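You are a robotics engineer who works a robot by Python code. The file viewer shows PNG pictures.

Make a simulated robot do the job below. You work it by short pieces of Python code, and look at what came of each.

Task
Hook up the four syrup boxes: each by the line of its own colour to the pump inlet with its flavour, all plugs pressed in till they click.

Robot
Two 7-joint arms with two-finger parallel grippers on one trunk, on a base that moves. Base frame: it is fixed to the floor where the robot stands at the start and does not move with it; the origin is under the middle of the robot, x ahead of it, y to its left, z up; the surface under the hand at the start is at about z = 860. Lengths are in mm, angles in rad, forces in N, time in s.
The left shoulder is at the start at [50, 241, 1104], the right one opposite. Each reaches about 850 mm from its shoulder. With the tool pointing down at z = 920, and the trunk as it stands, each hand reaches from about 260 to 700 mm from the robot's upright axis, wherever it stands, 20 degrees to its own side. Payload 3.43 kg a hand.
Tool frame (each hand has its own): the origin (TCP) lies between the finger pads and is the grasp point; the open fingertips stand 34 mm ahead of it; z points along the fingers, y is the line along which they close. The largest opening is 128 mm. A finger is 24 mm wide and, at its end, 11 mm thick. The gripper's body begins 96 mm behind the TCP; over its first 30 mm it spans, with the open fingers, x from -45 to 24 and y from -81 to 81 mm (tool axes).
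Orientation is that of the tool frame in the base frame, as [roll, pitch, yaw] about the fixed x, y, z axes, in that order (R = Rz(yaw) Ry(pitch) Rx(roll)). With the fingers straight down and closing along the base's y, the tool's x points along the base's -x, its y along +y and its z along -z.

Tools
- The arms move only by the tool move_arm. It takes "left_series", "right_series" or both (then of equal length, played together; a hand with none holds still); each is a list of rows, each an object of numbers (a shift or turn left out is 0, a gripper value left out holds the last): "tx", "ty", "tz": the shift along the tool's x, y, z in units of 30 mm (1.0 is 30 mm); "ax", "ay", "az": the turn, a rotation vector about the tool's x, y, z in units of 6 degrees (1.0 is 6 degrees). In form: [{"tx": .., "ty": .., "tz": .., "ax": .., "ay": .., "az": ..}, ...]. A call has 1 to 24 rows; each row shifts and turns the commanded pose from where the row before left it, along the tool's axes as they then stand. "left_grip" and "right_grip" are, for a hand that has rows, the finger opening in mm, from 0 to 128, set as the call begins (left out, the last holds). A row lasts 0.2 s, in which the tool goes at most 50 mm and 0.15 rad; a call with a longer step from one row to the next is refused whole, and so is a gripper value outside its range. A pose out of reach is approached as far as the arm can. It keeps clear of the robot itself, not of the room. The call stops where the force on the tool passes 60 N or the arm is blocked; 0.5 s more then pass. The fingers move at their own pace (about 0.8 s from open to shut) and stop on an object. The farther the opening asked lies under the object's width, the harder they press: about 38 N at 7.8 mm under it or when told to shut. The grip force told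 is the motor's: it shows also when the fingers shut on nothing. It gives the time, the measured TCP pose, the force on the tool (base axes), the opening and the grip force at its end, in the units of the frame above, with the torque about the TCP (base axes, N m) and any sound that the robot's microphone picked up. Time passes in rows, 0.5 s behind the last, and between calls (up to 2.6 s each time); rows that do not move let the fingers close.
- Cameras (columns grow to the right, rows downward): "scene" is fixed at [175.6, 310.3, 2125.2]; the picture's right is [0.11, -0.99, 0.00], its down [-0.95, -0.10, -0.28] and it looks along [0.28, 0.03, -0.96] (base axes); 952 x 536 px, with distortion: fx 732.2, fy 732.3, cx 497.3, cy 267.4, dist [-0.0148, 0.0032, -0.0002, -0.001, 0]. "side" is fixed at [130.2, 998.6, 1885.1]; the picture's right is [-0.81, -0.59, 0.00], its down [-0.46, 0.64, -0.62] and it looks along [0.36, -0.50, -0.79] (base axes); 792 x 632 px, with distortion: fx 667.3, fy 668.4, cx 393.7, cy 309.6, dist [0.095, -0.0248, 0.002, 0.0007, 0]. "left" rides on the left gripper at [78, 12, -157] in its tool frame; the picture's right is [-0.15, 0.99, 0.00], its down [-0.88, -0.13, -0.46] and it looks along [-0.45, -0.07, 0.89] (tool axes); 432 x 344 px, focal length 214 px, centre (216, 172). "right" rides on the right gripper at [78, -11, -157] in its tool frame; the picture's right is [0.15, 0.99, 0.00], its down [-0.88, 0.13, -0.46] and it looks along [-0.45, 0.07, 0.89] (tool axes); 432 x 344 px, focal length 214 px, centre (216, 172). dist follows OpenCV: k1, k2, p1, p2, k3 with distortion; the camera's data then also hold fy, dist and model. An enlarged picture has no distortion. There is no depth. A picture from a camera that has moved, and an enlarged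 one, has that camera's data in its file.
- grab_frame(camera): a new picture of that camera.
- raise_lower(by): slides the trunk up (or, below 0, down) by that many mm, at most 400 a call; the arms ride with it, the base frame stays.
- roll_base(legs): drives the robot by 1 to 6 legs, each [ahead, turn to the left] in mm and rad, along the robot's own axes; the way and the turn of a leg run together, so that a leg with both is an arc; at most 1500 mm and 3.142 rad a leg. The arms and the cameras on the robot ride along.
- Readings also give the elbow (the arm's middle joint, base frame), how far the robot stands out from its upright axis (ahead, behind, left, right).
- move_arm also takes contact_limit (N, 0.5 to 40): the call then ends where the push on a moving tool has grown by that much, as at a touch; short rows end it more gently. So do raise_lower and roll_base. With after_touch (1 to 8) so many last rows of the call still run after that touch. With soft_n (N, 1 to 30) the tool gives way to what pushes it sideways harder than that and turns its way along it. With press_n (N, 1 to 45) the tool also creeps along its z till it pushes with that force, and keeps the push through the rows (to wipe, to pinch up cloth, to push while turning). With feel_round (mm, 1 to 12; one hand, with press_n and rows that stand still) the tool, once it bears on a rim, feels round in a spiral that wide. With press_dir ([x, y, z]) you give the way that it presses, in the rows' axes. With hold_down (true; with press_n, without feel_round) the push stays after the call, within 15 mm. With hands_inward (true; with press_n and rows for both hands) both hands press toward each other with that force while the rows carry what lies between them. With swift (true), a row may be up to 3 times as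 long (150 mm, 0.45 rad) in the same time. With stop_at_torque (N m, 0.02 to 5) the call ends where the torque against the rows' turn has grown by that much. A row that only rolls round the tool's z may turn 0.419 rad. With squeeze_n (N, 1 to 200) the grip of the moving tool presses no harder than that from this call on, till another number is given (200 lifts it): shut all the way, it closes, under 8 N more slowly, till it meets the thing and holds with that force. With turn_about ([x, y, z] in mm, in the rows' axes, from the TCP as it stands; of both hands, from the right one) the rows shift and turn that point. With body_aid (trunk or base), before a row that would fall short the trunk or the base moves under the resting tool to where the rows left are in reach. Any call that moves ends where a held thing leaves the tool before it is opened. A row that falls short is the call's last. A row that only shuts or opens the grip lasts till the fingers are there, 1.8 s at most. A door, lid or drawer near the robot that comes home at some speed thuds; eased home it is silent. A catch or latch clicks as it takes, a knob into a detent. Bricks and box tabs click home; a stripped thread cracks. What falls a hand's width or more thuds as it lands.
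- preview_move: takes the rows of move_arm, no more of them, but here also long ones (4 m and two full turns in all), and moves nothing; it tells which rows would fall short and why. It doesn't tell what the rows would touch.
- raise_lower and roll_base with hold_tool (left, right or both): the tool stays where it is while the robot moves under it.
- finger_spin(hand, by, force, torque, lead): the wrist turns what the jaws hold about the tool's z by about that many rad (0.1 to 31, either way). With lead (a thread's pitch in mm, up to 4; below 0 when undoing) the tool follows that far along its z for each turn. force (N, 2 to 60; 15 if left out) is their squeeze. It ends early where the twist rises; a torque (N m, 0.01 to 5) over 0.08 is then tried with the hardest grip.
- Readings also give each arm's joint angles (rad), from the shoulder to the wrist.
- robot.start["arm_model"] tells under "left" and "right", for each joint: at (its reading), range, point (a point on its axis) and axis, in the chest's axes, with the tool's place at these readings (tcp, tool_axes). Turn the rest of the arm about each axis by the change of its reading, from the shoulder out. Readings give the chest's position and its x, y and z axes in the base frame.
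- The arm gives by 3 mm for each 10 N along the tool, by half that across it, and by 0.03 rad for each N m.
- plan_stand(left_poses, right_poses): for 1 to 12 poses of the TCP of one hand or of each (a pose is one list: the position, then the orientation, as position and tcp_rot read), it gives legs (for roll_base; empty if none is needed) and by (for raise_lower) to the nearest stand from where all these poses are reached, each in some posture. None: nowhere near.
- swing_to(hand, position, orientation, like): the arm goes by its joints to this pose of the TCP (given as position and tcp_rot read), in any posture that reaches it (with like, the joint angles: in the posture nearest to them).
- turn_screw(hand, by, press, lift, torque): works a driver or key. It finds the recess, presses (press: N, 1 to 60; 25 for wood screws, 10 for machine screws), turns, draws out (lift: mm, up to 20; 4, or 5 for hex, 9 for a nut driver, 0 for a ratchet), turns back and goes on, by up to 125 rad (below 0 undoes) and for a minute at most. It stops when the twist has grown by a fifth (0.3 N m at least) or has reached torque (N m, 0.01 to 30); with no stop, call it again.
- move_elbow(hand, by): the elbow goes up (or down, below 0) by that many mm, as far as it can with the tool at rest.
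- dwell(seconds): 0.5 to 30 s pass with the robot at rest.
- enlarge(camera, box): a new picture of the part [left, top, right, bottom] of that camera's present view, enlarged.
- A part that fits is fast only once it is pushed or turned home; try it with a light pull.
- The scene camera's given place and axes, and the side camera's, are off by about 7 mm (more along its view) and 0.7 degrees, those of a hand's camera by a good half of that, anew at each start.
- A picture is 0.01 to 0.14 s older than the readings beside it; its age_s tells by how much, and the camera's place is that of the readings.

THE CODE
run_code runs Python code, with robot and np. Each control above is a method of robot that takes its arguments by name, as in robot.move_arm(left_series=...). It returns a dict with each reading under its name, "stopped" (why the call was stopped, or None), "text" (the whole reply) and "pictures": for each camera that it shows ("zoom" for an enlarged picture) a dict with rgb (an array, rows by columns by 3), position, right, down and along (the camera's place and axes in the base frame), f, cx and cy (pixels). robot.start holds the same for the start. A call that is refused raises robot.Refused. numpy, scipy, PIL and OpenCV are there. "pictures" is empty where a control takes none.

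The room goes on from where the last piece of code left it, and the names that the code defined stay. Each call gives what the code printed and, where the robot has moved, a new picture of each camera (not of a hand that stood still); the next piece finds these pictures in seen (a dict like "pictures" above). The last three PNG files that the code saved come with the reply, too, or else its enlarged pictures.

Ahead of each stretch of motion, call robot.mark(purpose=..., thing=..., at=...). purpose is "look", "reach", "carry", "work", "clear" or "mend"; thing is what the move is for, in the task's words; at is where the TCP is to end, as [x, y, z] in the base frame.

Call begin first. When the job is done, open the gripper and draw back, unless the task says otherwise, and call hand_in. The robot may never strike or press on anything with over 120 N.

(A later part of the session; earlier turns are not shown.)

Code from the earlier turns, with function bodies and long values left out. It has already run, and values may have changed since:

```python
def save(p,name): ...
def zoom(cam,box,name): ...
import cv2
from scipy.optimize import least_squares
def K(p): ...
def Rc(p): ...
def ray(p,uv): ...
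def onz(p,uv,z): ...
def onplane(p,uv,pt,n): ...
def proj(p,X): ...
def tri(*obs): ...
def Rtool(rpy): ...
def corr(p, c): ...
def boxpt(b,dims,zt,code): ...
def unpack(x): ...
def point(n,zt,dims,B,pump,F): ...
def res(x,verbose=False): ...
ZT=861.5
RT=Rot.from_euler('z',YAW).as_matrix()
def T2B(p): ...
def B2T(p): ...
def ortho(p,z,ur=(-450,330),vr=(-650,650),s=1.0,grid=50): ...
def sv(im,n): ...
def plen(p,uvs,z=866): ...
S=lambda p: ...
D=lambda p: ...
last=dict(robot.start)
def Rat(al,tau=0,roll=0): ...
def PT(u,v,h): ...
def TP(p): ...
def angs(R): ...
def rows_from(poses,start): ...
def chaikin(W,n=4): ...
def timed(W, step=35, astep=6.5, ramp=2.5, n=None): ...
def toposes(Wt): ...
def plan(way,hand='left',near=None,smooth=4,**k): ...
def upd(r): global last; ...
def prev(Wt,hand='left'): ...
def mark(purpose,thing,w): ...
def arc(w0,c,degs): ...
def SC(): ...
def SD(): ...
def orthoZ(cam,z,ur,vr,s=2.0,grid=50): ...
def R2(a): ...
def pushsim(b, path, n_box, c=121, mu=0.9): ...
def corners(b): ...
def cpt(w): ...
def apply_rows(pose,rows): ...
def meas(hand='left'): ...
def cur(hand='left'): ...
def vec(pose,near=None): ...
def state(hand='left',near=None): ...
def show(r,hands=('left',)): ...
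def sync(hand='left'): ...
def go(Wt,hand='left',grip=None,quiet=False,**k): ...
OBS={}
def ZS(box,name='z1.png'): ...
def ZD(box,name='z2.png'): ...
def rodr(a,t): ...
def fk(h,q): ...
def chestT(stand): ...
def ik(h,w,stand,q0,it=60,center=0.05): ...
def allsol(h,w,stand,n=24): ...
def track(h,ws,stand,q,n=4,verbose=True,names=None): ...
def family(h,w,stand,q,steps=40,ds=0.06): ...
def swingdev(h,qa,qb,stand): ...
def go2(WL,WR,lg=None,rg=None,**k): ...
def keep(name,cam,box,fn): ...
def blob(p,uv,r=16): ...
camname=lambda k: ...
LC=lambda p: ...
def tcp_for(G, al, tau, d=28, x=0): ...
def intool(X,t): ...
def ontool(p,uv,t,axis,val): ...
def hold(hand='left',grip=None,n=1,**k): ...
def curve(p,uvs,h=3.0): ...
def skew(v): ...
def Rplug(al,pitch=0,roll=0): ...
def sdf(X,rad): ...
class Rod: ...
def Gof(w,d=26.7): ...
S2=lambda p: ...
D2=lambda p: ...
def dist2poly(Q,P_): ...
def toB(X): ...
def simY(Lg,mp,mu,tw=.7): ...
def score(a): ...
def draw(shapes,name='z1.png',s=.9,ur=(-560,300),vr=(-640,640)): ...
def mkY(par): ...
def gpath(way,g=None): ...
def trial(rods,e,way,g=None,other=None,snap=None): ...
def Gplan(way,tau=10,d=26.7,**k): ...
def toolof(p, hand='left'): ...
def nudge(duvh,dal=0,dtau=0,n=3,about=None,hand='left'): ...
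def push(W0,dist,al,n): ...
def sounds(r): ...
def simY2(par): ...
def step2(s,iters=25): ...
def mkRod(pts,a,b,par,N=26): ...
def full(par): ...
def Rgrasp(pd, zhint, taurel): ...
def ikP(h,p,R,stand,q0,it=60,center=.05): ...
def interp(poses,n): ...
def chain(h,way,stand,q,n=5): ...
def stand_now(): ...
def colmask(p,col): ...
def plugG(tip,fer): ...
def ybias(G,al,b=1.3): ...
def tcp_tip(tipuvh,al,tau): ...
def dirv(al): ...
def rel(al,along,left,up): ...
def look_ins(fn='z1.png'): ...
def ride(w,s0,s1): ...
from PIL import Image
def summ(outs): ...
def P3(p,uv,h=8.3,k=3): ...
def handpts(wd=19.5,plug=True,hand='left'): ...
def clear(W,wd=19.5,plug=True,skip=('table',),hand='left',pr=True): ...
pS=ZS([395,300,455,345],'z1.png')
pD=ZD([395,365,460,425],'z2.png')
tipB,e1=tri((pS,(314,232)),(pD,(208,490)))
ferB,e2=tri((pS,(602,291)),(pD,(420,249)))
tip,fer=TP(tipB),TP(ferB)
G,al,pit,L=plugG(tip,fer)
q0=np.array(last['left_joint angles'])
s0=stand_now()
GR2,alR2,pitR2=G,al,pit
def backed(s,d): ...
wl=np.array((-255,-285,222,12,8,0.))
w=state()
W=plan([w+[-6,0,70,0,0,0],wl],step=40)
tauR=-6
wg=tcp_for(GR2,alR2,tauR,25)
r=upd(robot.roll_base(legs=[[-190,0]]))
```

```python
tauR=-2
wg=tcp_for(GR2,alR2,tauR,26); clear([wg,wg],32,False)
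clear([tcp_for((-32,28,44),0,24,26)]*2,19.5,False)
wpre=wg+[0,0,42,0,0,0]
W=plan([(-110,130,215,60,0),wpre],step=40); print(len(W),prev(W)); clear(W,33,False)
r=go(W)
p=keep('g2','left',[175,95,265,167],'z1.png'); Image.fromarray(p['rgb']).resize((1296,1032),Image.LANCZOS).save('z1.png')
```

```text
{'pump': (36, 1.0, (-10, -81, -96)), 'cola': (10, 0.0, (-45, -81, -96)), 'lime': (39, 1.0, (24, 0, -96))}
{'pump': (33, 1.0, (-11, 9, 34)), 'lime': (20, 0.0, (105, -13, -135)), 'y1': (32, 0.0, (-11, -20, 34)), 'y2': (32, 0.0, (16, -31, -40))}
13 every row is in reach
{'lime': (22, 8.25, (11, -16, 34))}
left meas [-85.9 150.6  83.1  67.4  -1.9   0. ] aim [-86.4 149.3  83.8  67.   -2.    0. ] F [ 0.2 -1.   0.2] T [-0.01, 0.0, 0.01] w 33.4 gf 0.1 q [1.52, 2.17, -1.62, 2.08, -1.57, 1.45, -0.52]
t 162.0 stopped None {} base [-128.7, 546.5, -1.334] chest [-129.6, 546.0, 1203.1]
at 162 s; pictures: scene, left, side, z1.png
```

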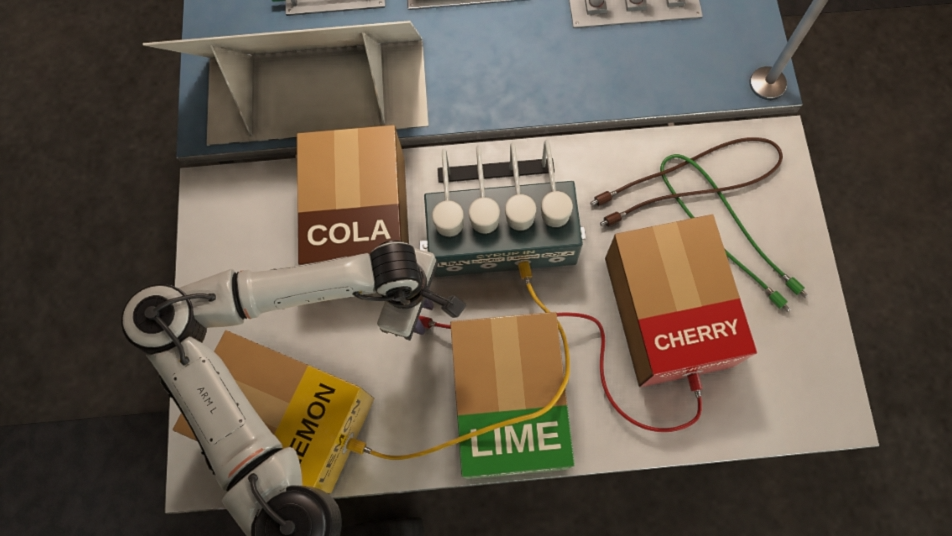

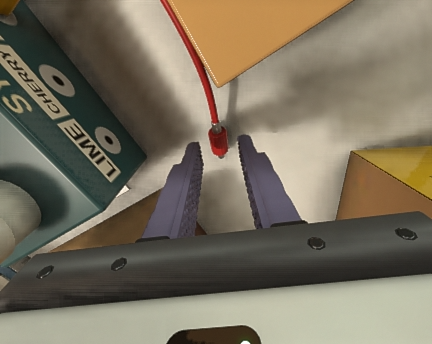

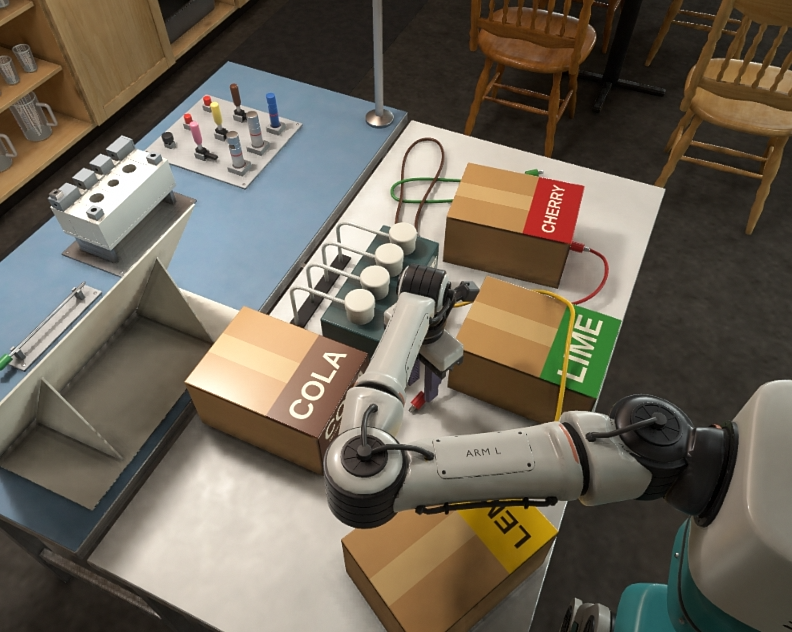

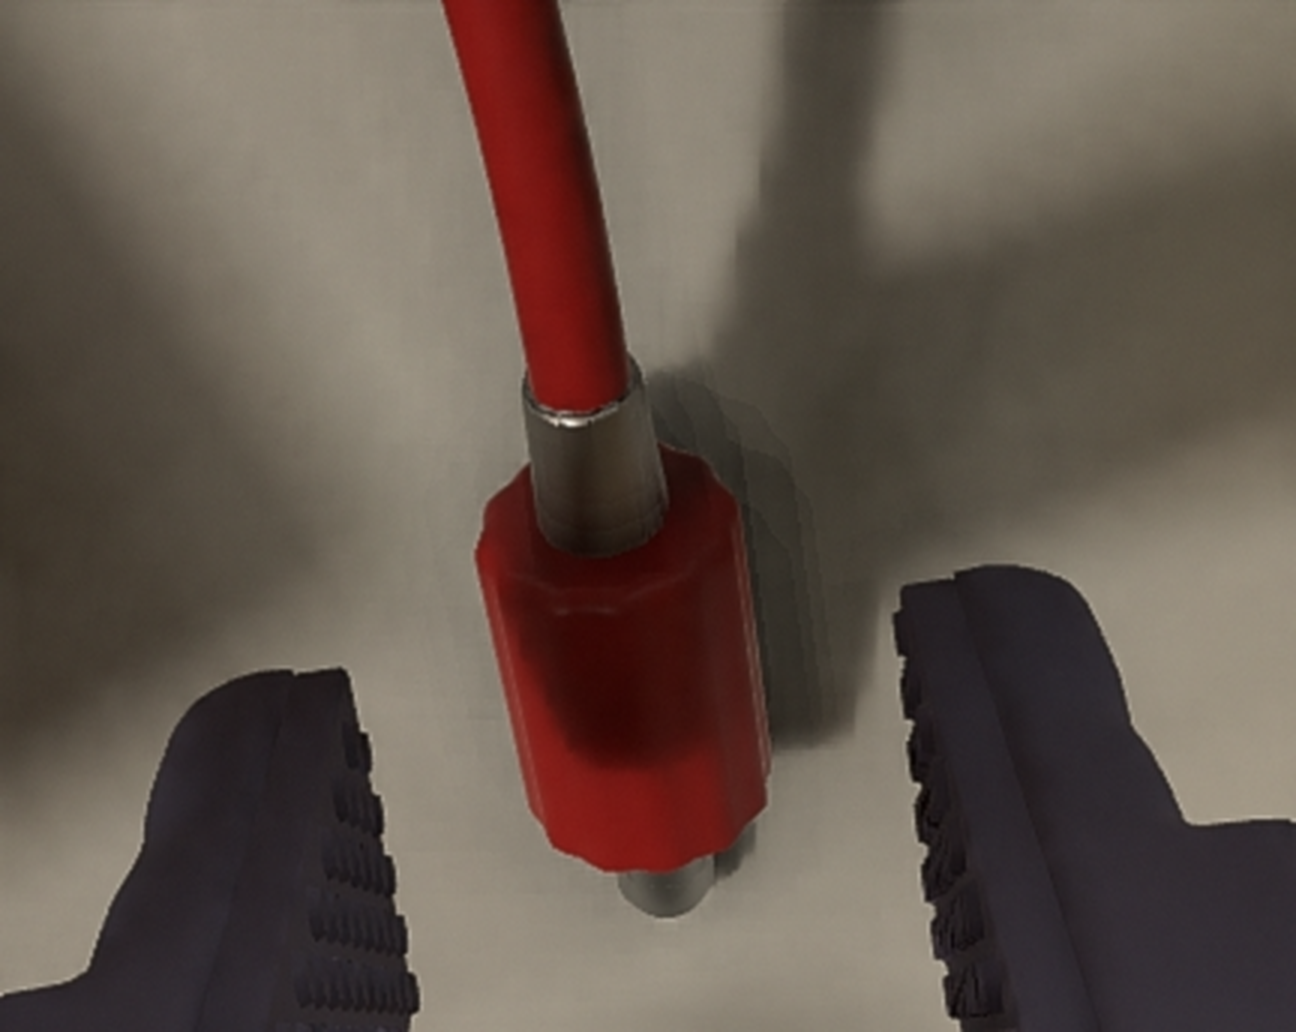

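```python
tip=P3(p,(666,888),3.2); fer=P3(p,(582,378),26.7); G,al,pit,L=plugG(tip,fer); print(tip,fer,G,al,pit,L); t=toolof(p); print(np.round(vec(t),1),intool(PT(*G),t))
```

```text
[-75.4 170.7   3.2] [-94.  127.2  26.7] [-85.4 147.3  15.8] 66.78475184685277 -26.4325831832448 52.791848134461645
[-86.1 150.5  83.2  67.4  -1.8   0.2] [ 0.6 -2.2 67.4]
at 162 s; pictures: none, as the robot has not moved
```

```python
d_=RT.T@(t[1]@np.array([1.4,-0.9,41.6])); W=nudge(d_,n=4); clear(W,33,False)
r=go(W,contact_limit=8)
if not r['stopped']: r=hold(grip=0)
p=keep('g','left',[160,110,280,205],'z1.png'); pD=ZD([395,365,460,425],'z2.png')
```

```text
{'pump': (37, 3.0, (-10, -81, -96)), 'cola': (13, 3.0, (-45, -81, -96)), 'lime': (37, 3.0, (24, 0, -96))}
left meas [-86.8 147.3  42.7  67.3  -1.8  -0.1] aim [-86.8 146.5  42.3  67.   -2.    0. ] F [ 0.6 -0.1  0.4] T [0.0, 0.01, 0.03] w 33.4 gf 0.1 q [1.53, 2.13, -1.78, 2.05, -1.65, 1.32, -0.5]
t 164.8 stopped None {} base [-128.7, 546.5, -1.334] chest [-129.6, 545.7, 1206.5]
left meas [-86.8 147.3  42.6  67.3  -1.8  -0.1] aim [-86.8 146.5  42.3  67.   -2.    0. ] F [ 0.1  0.1 -0.4] T [-0.01, 0.01, 0.0] w 17.4 gf 37.5 q [1.53, 2.13, -1.78, 2.05, -1.65, 1.32, -0.5]
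t 165.6 stopped None {'left_mean force': [0.1, 0.04, 0.1], 'right_mean force': [0.14, 0.28, -0.22]} base [-128.7, 546.5, -1.334] chest [-129.7, 545.8, 1206.5]
at 166 s; pictures: scene, left, side, z1.png, z2.png
```

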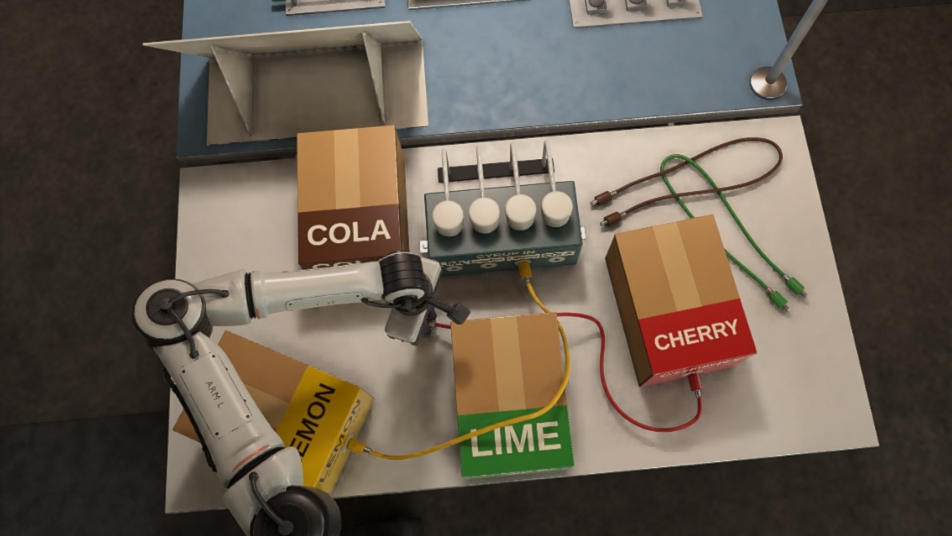

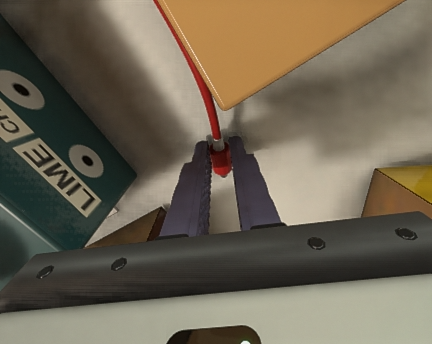

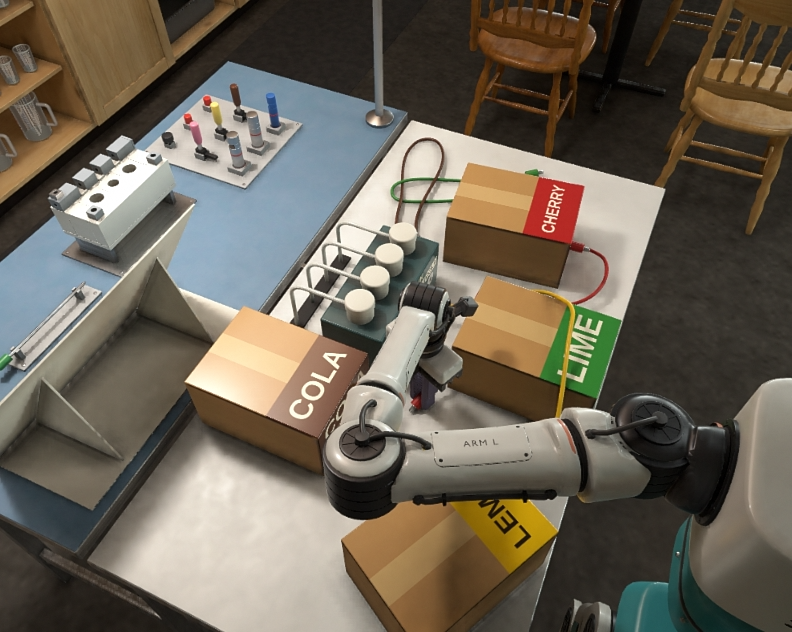

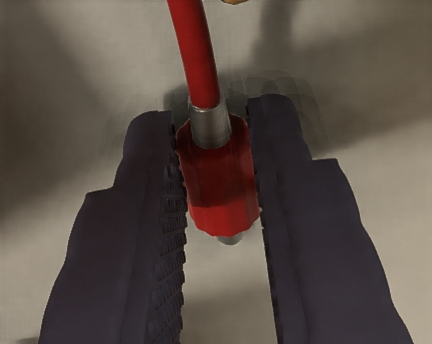

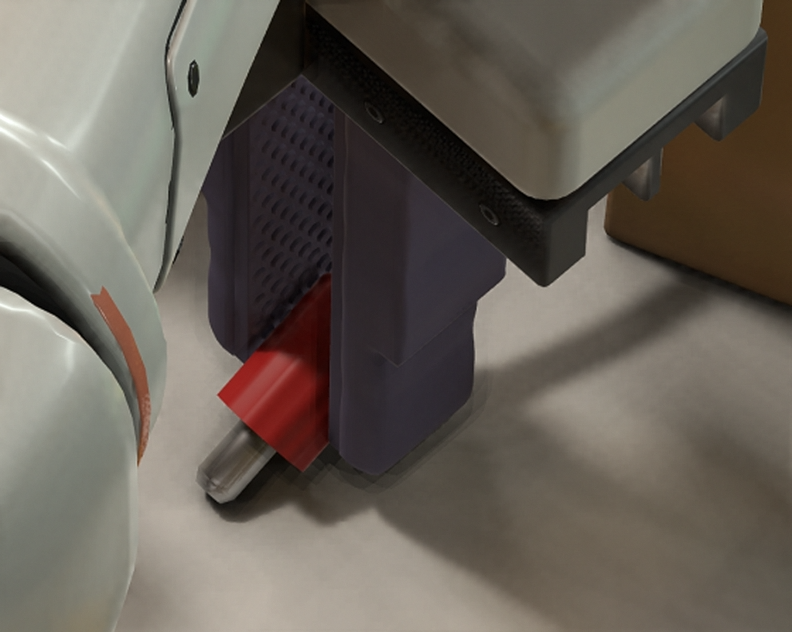

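```python
g=OBS['g']; tg=toolof(g); PIN=intool(onz(LC(g),(230.5,236.5),ZT+3.2),tg); FER=intool(onz(LC(g),(205,101),ZT+26.7),tg); print(PIN,FER,np.linalg.norm(PIN-FER),np.round(vec(tg),1))
tauI=24.6
pre=tcp_tip((-13,28,43.5),0,tauI); mark('carry','red line plug to the CHERRY inlet',tcp_tip((9,28,43.5),0,tauI))
ws=[tcp_for((-82,140,48),62,8,26),tcp_for((-60,85,52),35,20,26),tcp_tip((-20,30,44.5),3,tauI),pre]
W=plan(ws,step=22,astep=6); print(len(W),prev(W)); clear(W)
r=go(W)
p=keep('a','left',[180,130,270,202],'z1.png'); Image.fromarray(p['rgb']).resize((1296,1032),Image.LANCZOS).save('z1.png')
pD=ZD([385,290,465,360],'z2.png'); pS=ZS([455,245,525,300],'z3.png')
```

```text
[-27.4  -0.6  36.8] [19.8 -0.7 14.8] 52.036727475487154 [-87.  145.6  40.8  67.3  -1.9   0.1]
16 every row is in reach
{'pump': (24, 15.0, (-32, 0, 33)), 'knobs': (39, 2.25, (-45, -81, -96)), 'cola': (18, 0.0, (-45, -81, -96)), 'lime': (0, 10.75, (18, 35, -70)), 'y1': (33, 15.0, (13, -27, -10)), 'y2': (31, 14.0, (16, -31, -40))}
left meas [-52.1  28.5  66.9  -0.1  24.6   0.2] aim [-53.2  28.6  65.5   0.   24.6   0. ] F [1.3 0.3 0.3] T [0.0, 0.0, 0.01] w 17.4 gf 37.8 q [1.33, 1.7, -1.56, 1.99, -2.05, 1.48, -1.23]
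t 169.1 stopped None {} base [-128.7, 546.5, -1.334] chest [-129.5, 545.9, 1206.5]
at 169 s; pictures: scene, left, side, z1.png, z2.png, z3.png
```

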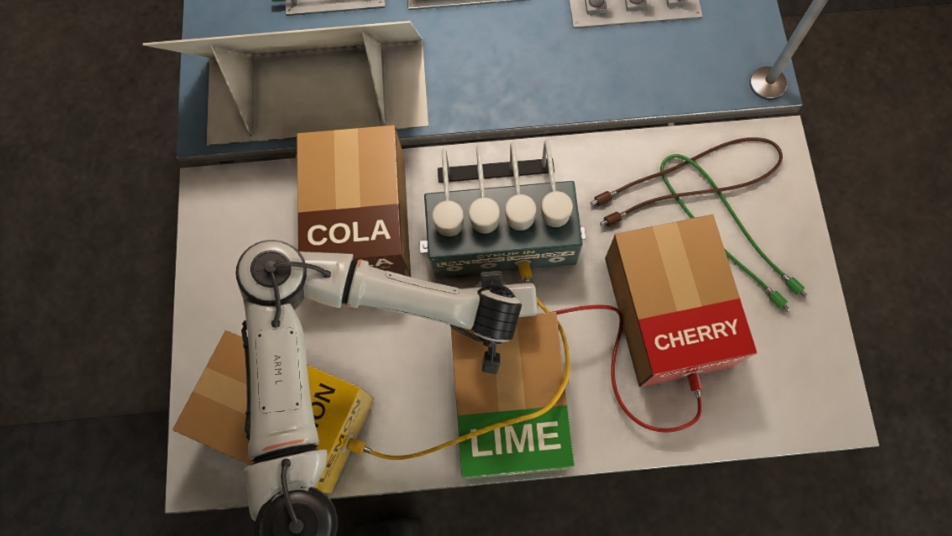

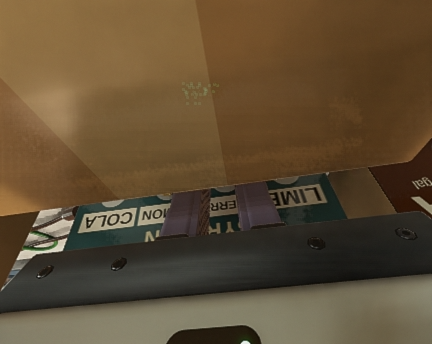

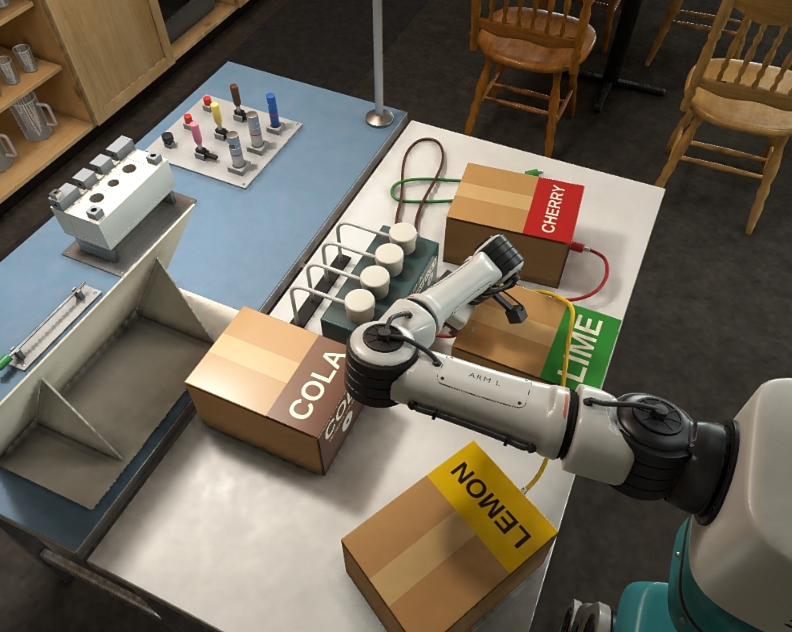

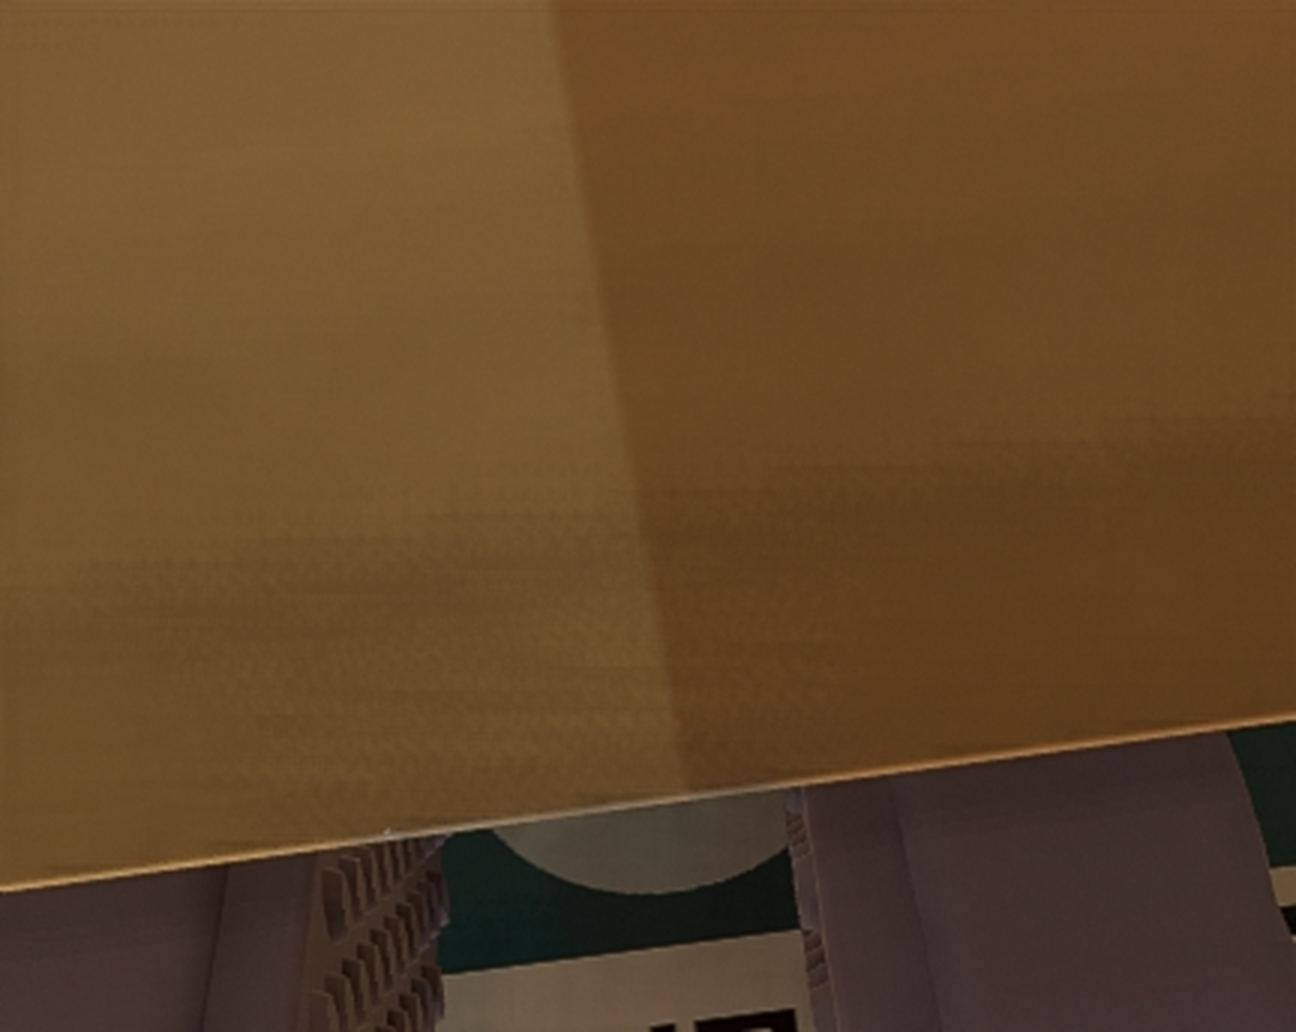

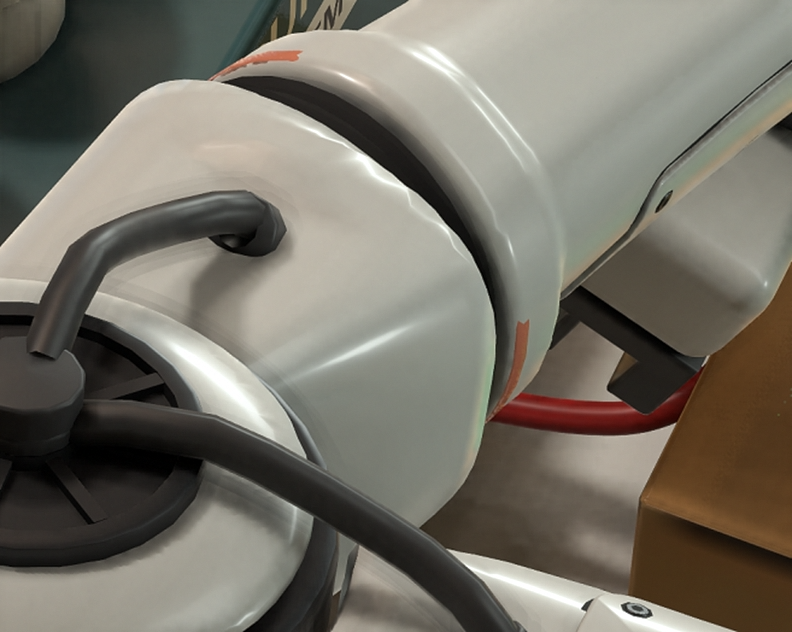

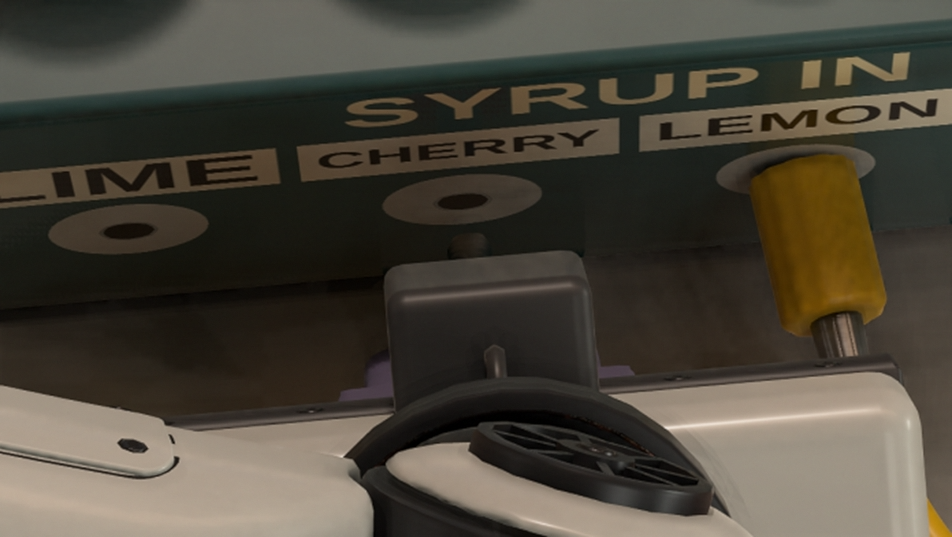

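```python
a=OBS['a']; ta=toolof(a); A_=LC(a)
g_=cv2.GaussianBlur(a['rgb'].astype(float)[...,0],(0,0),.7)
E=[]
for x in range(172,260,6):
    col=g_[280:308,x]; y0=int(np.interp(x,[172,218,260],[0,10,0]))
    gr=np.diff(col); j=np.argmin(gr); 
    if 0<j<len(gr)-1: j=j+.5*(gr[j-1]-gr[j+1])/(gr[j-1]-2*gr[j]+gr[j+1])
    E.append((x,280+j+.5))
print(np.round(E,1).tolist())
tipS=(469,241); holeS=(462,201.5)
for u0 in(-4.5,-2.5,-.5):
    X=np.array([TP(onplane(A_,e,PT(u0,0,0),RT[:,0])) for e in E[1:]])
    Rr=np.linalg.norm(onplane(pS,(383,205),PT(u0,0,0),RT[:,0])-onplane(pS,(542,193),PT(u0,0,0),RT[:,0]))/2
    s=least_squares(lambda c:np.linalg.norm(X[:,1:]-c,axis=1)-Rr,[28,44]); H=np.r_[u0,s.x]
    Pn=TP(ta[0]+ta[1]@PIN)
    print('u0',u0,'R',round(Rr,1),'H',H,'res',np.abs(s.fun).max().round(2),'pin',Pn,'scene H-P px',proj(pS,PT(*H))-proj(pS,PT(*Pn)),'seen',np.subtract(holeS,tipS))
print('scene hole on face',TP(onplane(pS,holeS,PT(-2.5,0,0),RT[:,0])),'scene tip at h43.5',TP(onz(pS,tipS,ZT+43.5)), 'hole at h44',TP(onz(pS,holeS,ZT+44)))
print(np.round(vec(ta),1))
im=Image.fromarray(pS['rgb']).crop((380,160,560,280)).resize((1080,720),Image.LANCZOS); im=Image.fromarray(np.clip((np.asarray(im)/255.)**.55*255,0,255).astype('uint8')); im.save('z1.png')
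```

```text
[[172.0, 284.3], [178.0, 288.1], [184.0, 291.0], [190.0, 293.6], [196.0, 295.4], [202.0, 296.5], [208.0, 297.5], [214.0, 297.5], [220.0, 297.6], [226.0, 296.6], [232.0, 295.4], [238.0, 293.8], [244.0, 291.7], [250.0, 289.4], [256.0, 285.6]]
u0 -4.5 R 14.2 H [-4.5 28.8 44.9] res 0.06 pin [-11.7  28.2  43.7] scene H-P px [[ -6.9 -40. ]] seen [ -7.  -39.5]
u0 -2.5 R 14.3 H [-2.5 28.7 43.6] res 0.07 pin [-11.7  28.2  43.7] scene H-P px [[ -7.2 -48.4]] seen [ -7.  -39.5]
u0 -0.5 R 14.4 H [-0.5 28.7 42.3] res 0.08 pin [-11.7  28.2  43.7] scene H-P px [[ -7.6 -56.7]] seen [ -7.  -39.5]
scene hole on face [-2.5 28.  42.1] scene tip at h43.5 [-10.4  27.4  43.5] hole at h44 [-3.1 28.  44. ]
[-52.   28.6  65.6   0.2  24.8   0.4]
at 169 s; pictures: z1.png
```

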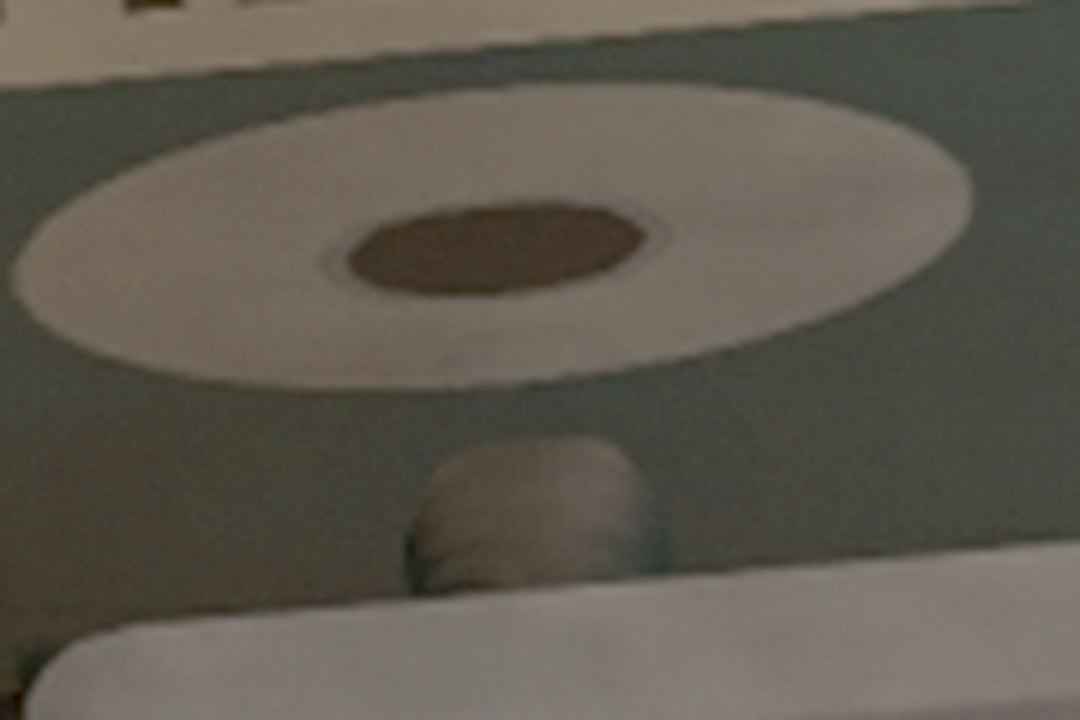

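```python
mark('work','red plug into the CHERRY inlet',tcp_tip((8,28.5,44.5),0,tauI))
W=push(nudge((2.5,0.5,1.4),n=1),16,0,6)
r=go(W,contact_limit=10); print(sounds(r))
A2,t2=look_ins(); print(TP(t2[0]+t2[1]@PIN)); pS=ZS([455,245,525,300],'z3.png')
```

```text
left meas [-38.6  27.8  67.9  -0.   24.4   0.2] aim [-34.7  29.1  66.9   0.   24.6   0. ] F [-6.1 -0.1  2.1] T [-0.03, 0.16, 0.02] w 17.4 gf 38.1 q [1.37, 1.71, -1.58, 1.95, -2.04, 1.47, -1.29]
t 170.8 stopped None {} base [-128.8, 546.5, -1.334] chest [-129.1, 544.4, 1202.9]
[]
[ 1.8 27.4 44.3]
at 171 s; pictures: scene, left, side, z1.png, z3.png
```

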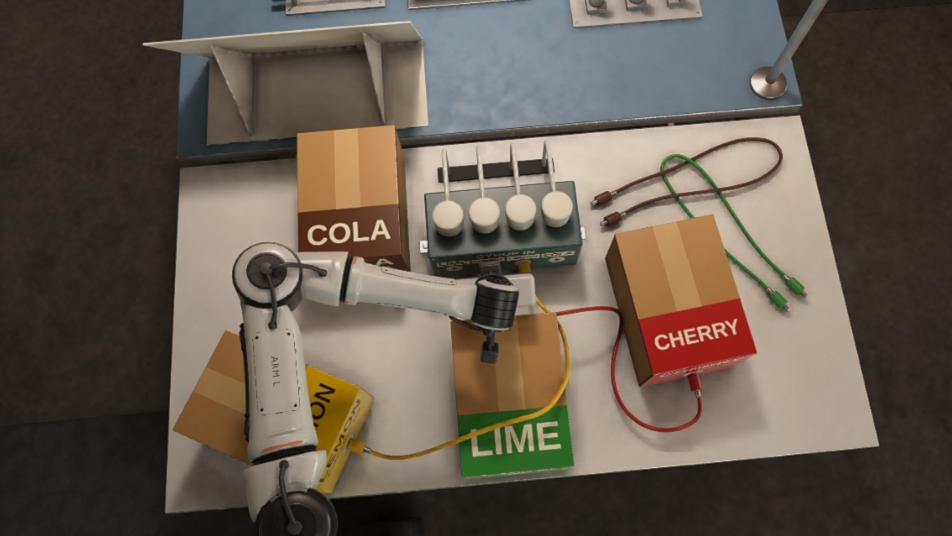

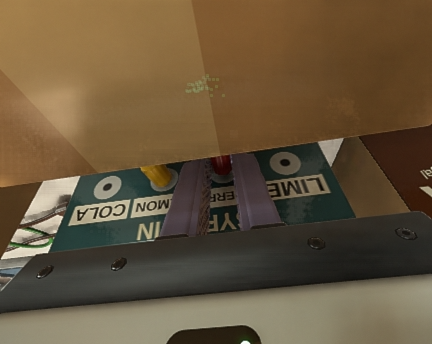

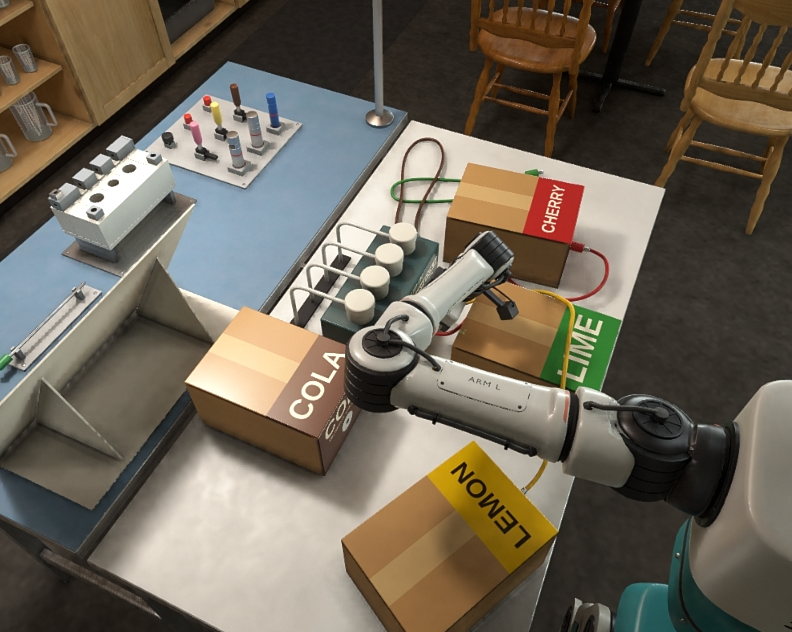

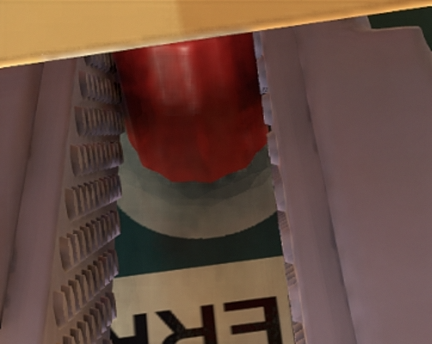

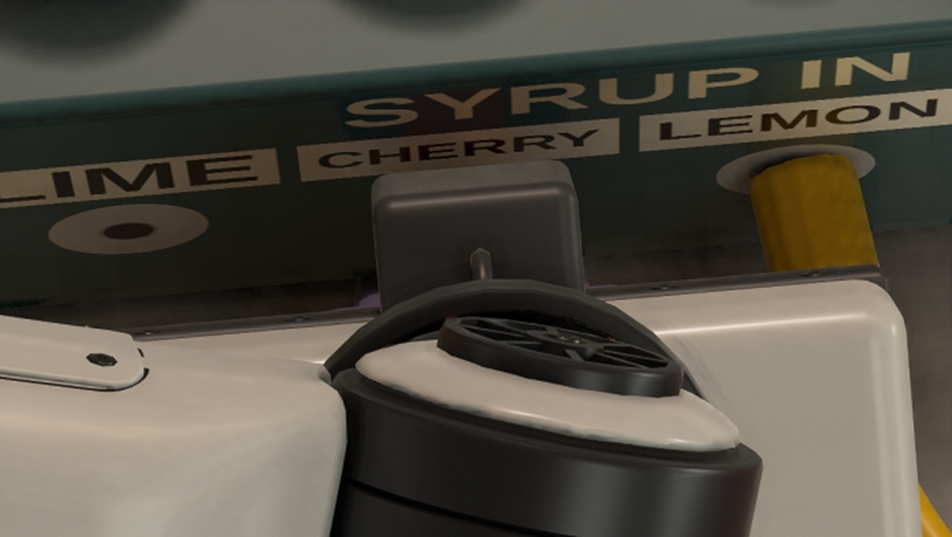

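```python
r=go(nudge((12,0,-0.3),n=1)); print(sounds(r))
A2,t2=look_ins(); print(TP(t2[0]+t2[1]@PIN))
```

```text
left meas [-31.9  28.4  68.1  -0.2  23.6   0.5] aim [-22.7  29.1  66.6   0.   24.6   0. ] F [-18.3   2.2   1.3] T [0.03, 0.3, 0.09] w 17.4 gf 37.8 q [1.36, 1.71, -1.58, 1.92, -2.02, 1.45, -1.33]
t 171.3 stopped None {'heard': 'snap'} base [-128.9, 546.5, -1.334] chest [-130.7, 545.6, 1202.5]
['heard: snap']
[ 7.6 27.1 44.7]
at 171 s; pictures: scene, left, side, z1.png
```

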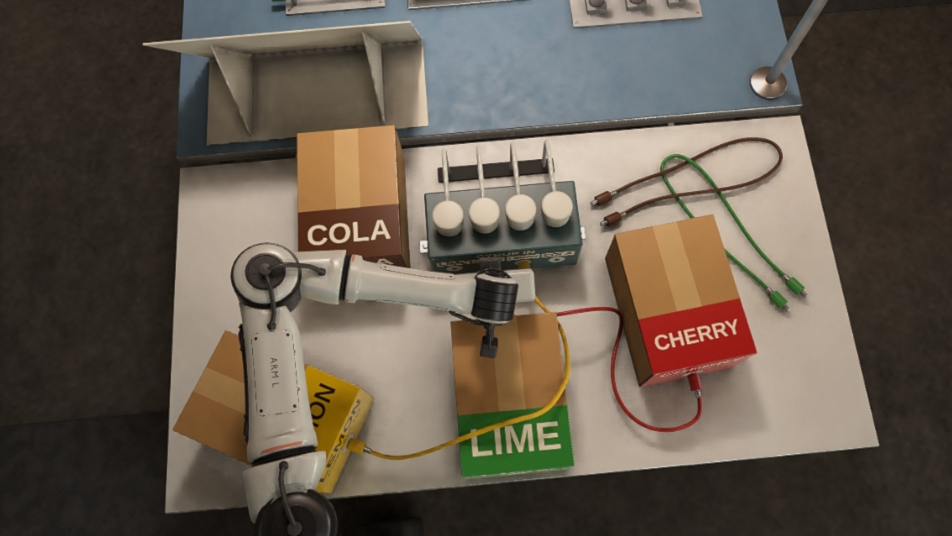

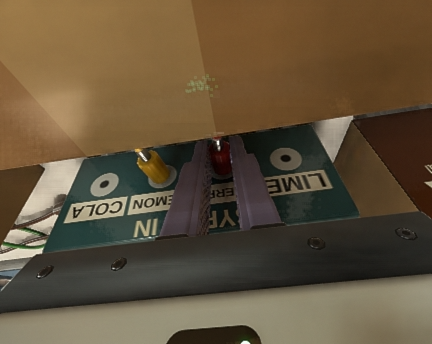

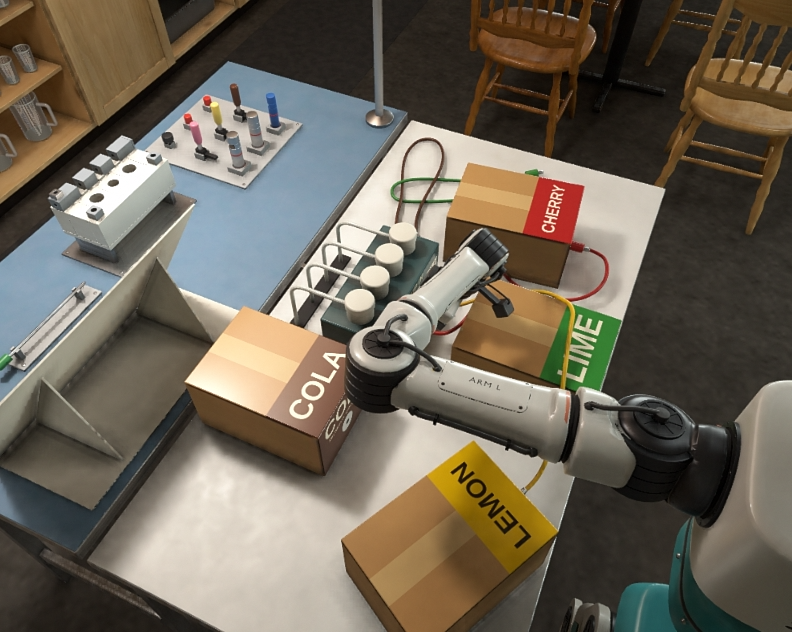

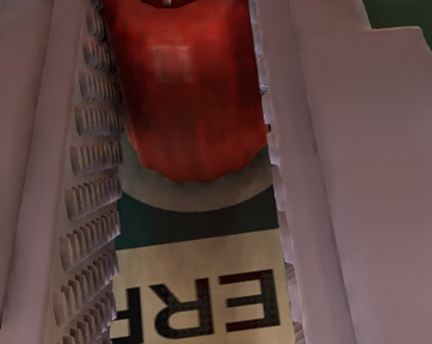

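```python
r=go(nudge((-14,0,0),n=2)); print(sounds(r))
A2,t2=look_ins('z3.png')
pB=ZS([580,125,820,315],'z1.png'); pBd=ZD([380,125,560,240],'z2.png')
```

```text
left meas [-32.7  27.6  67.6   0.   25.    0. ] aim [-36.7  29.1  66.6   0.   24.6   0. ] F [ 5.2 -1.6  0.7] T [-0.05, -0.08, -0.08] w 17.4 gf 37.7 q [1.35, 1.71, -1.58, 1.95, -2.05, 1.46, -1.29]
t 172.2 stopped None {} base [-128.4, 546.5, -1.334] chest [-128.8, 546.6, 1203.6]
[]
at 172 s; pictures: scene, side, z3.png, z1.png, z2.png
```

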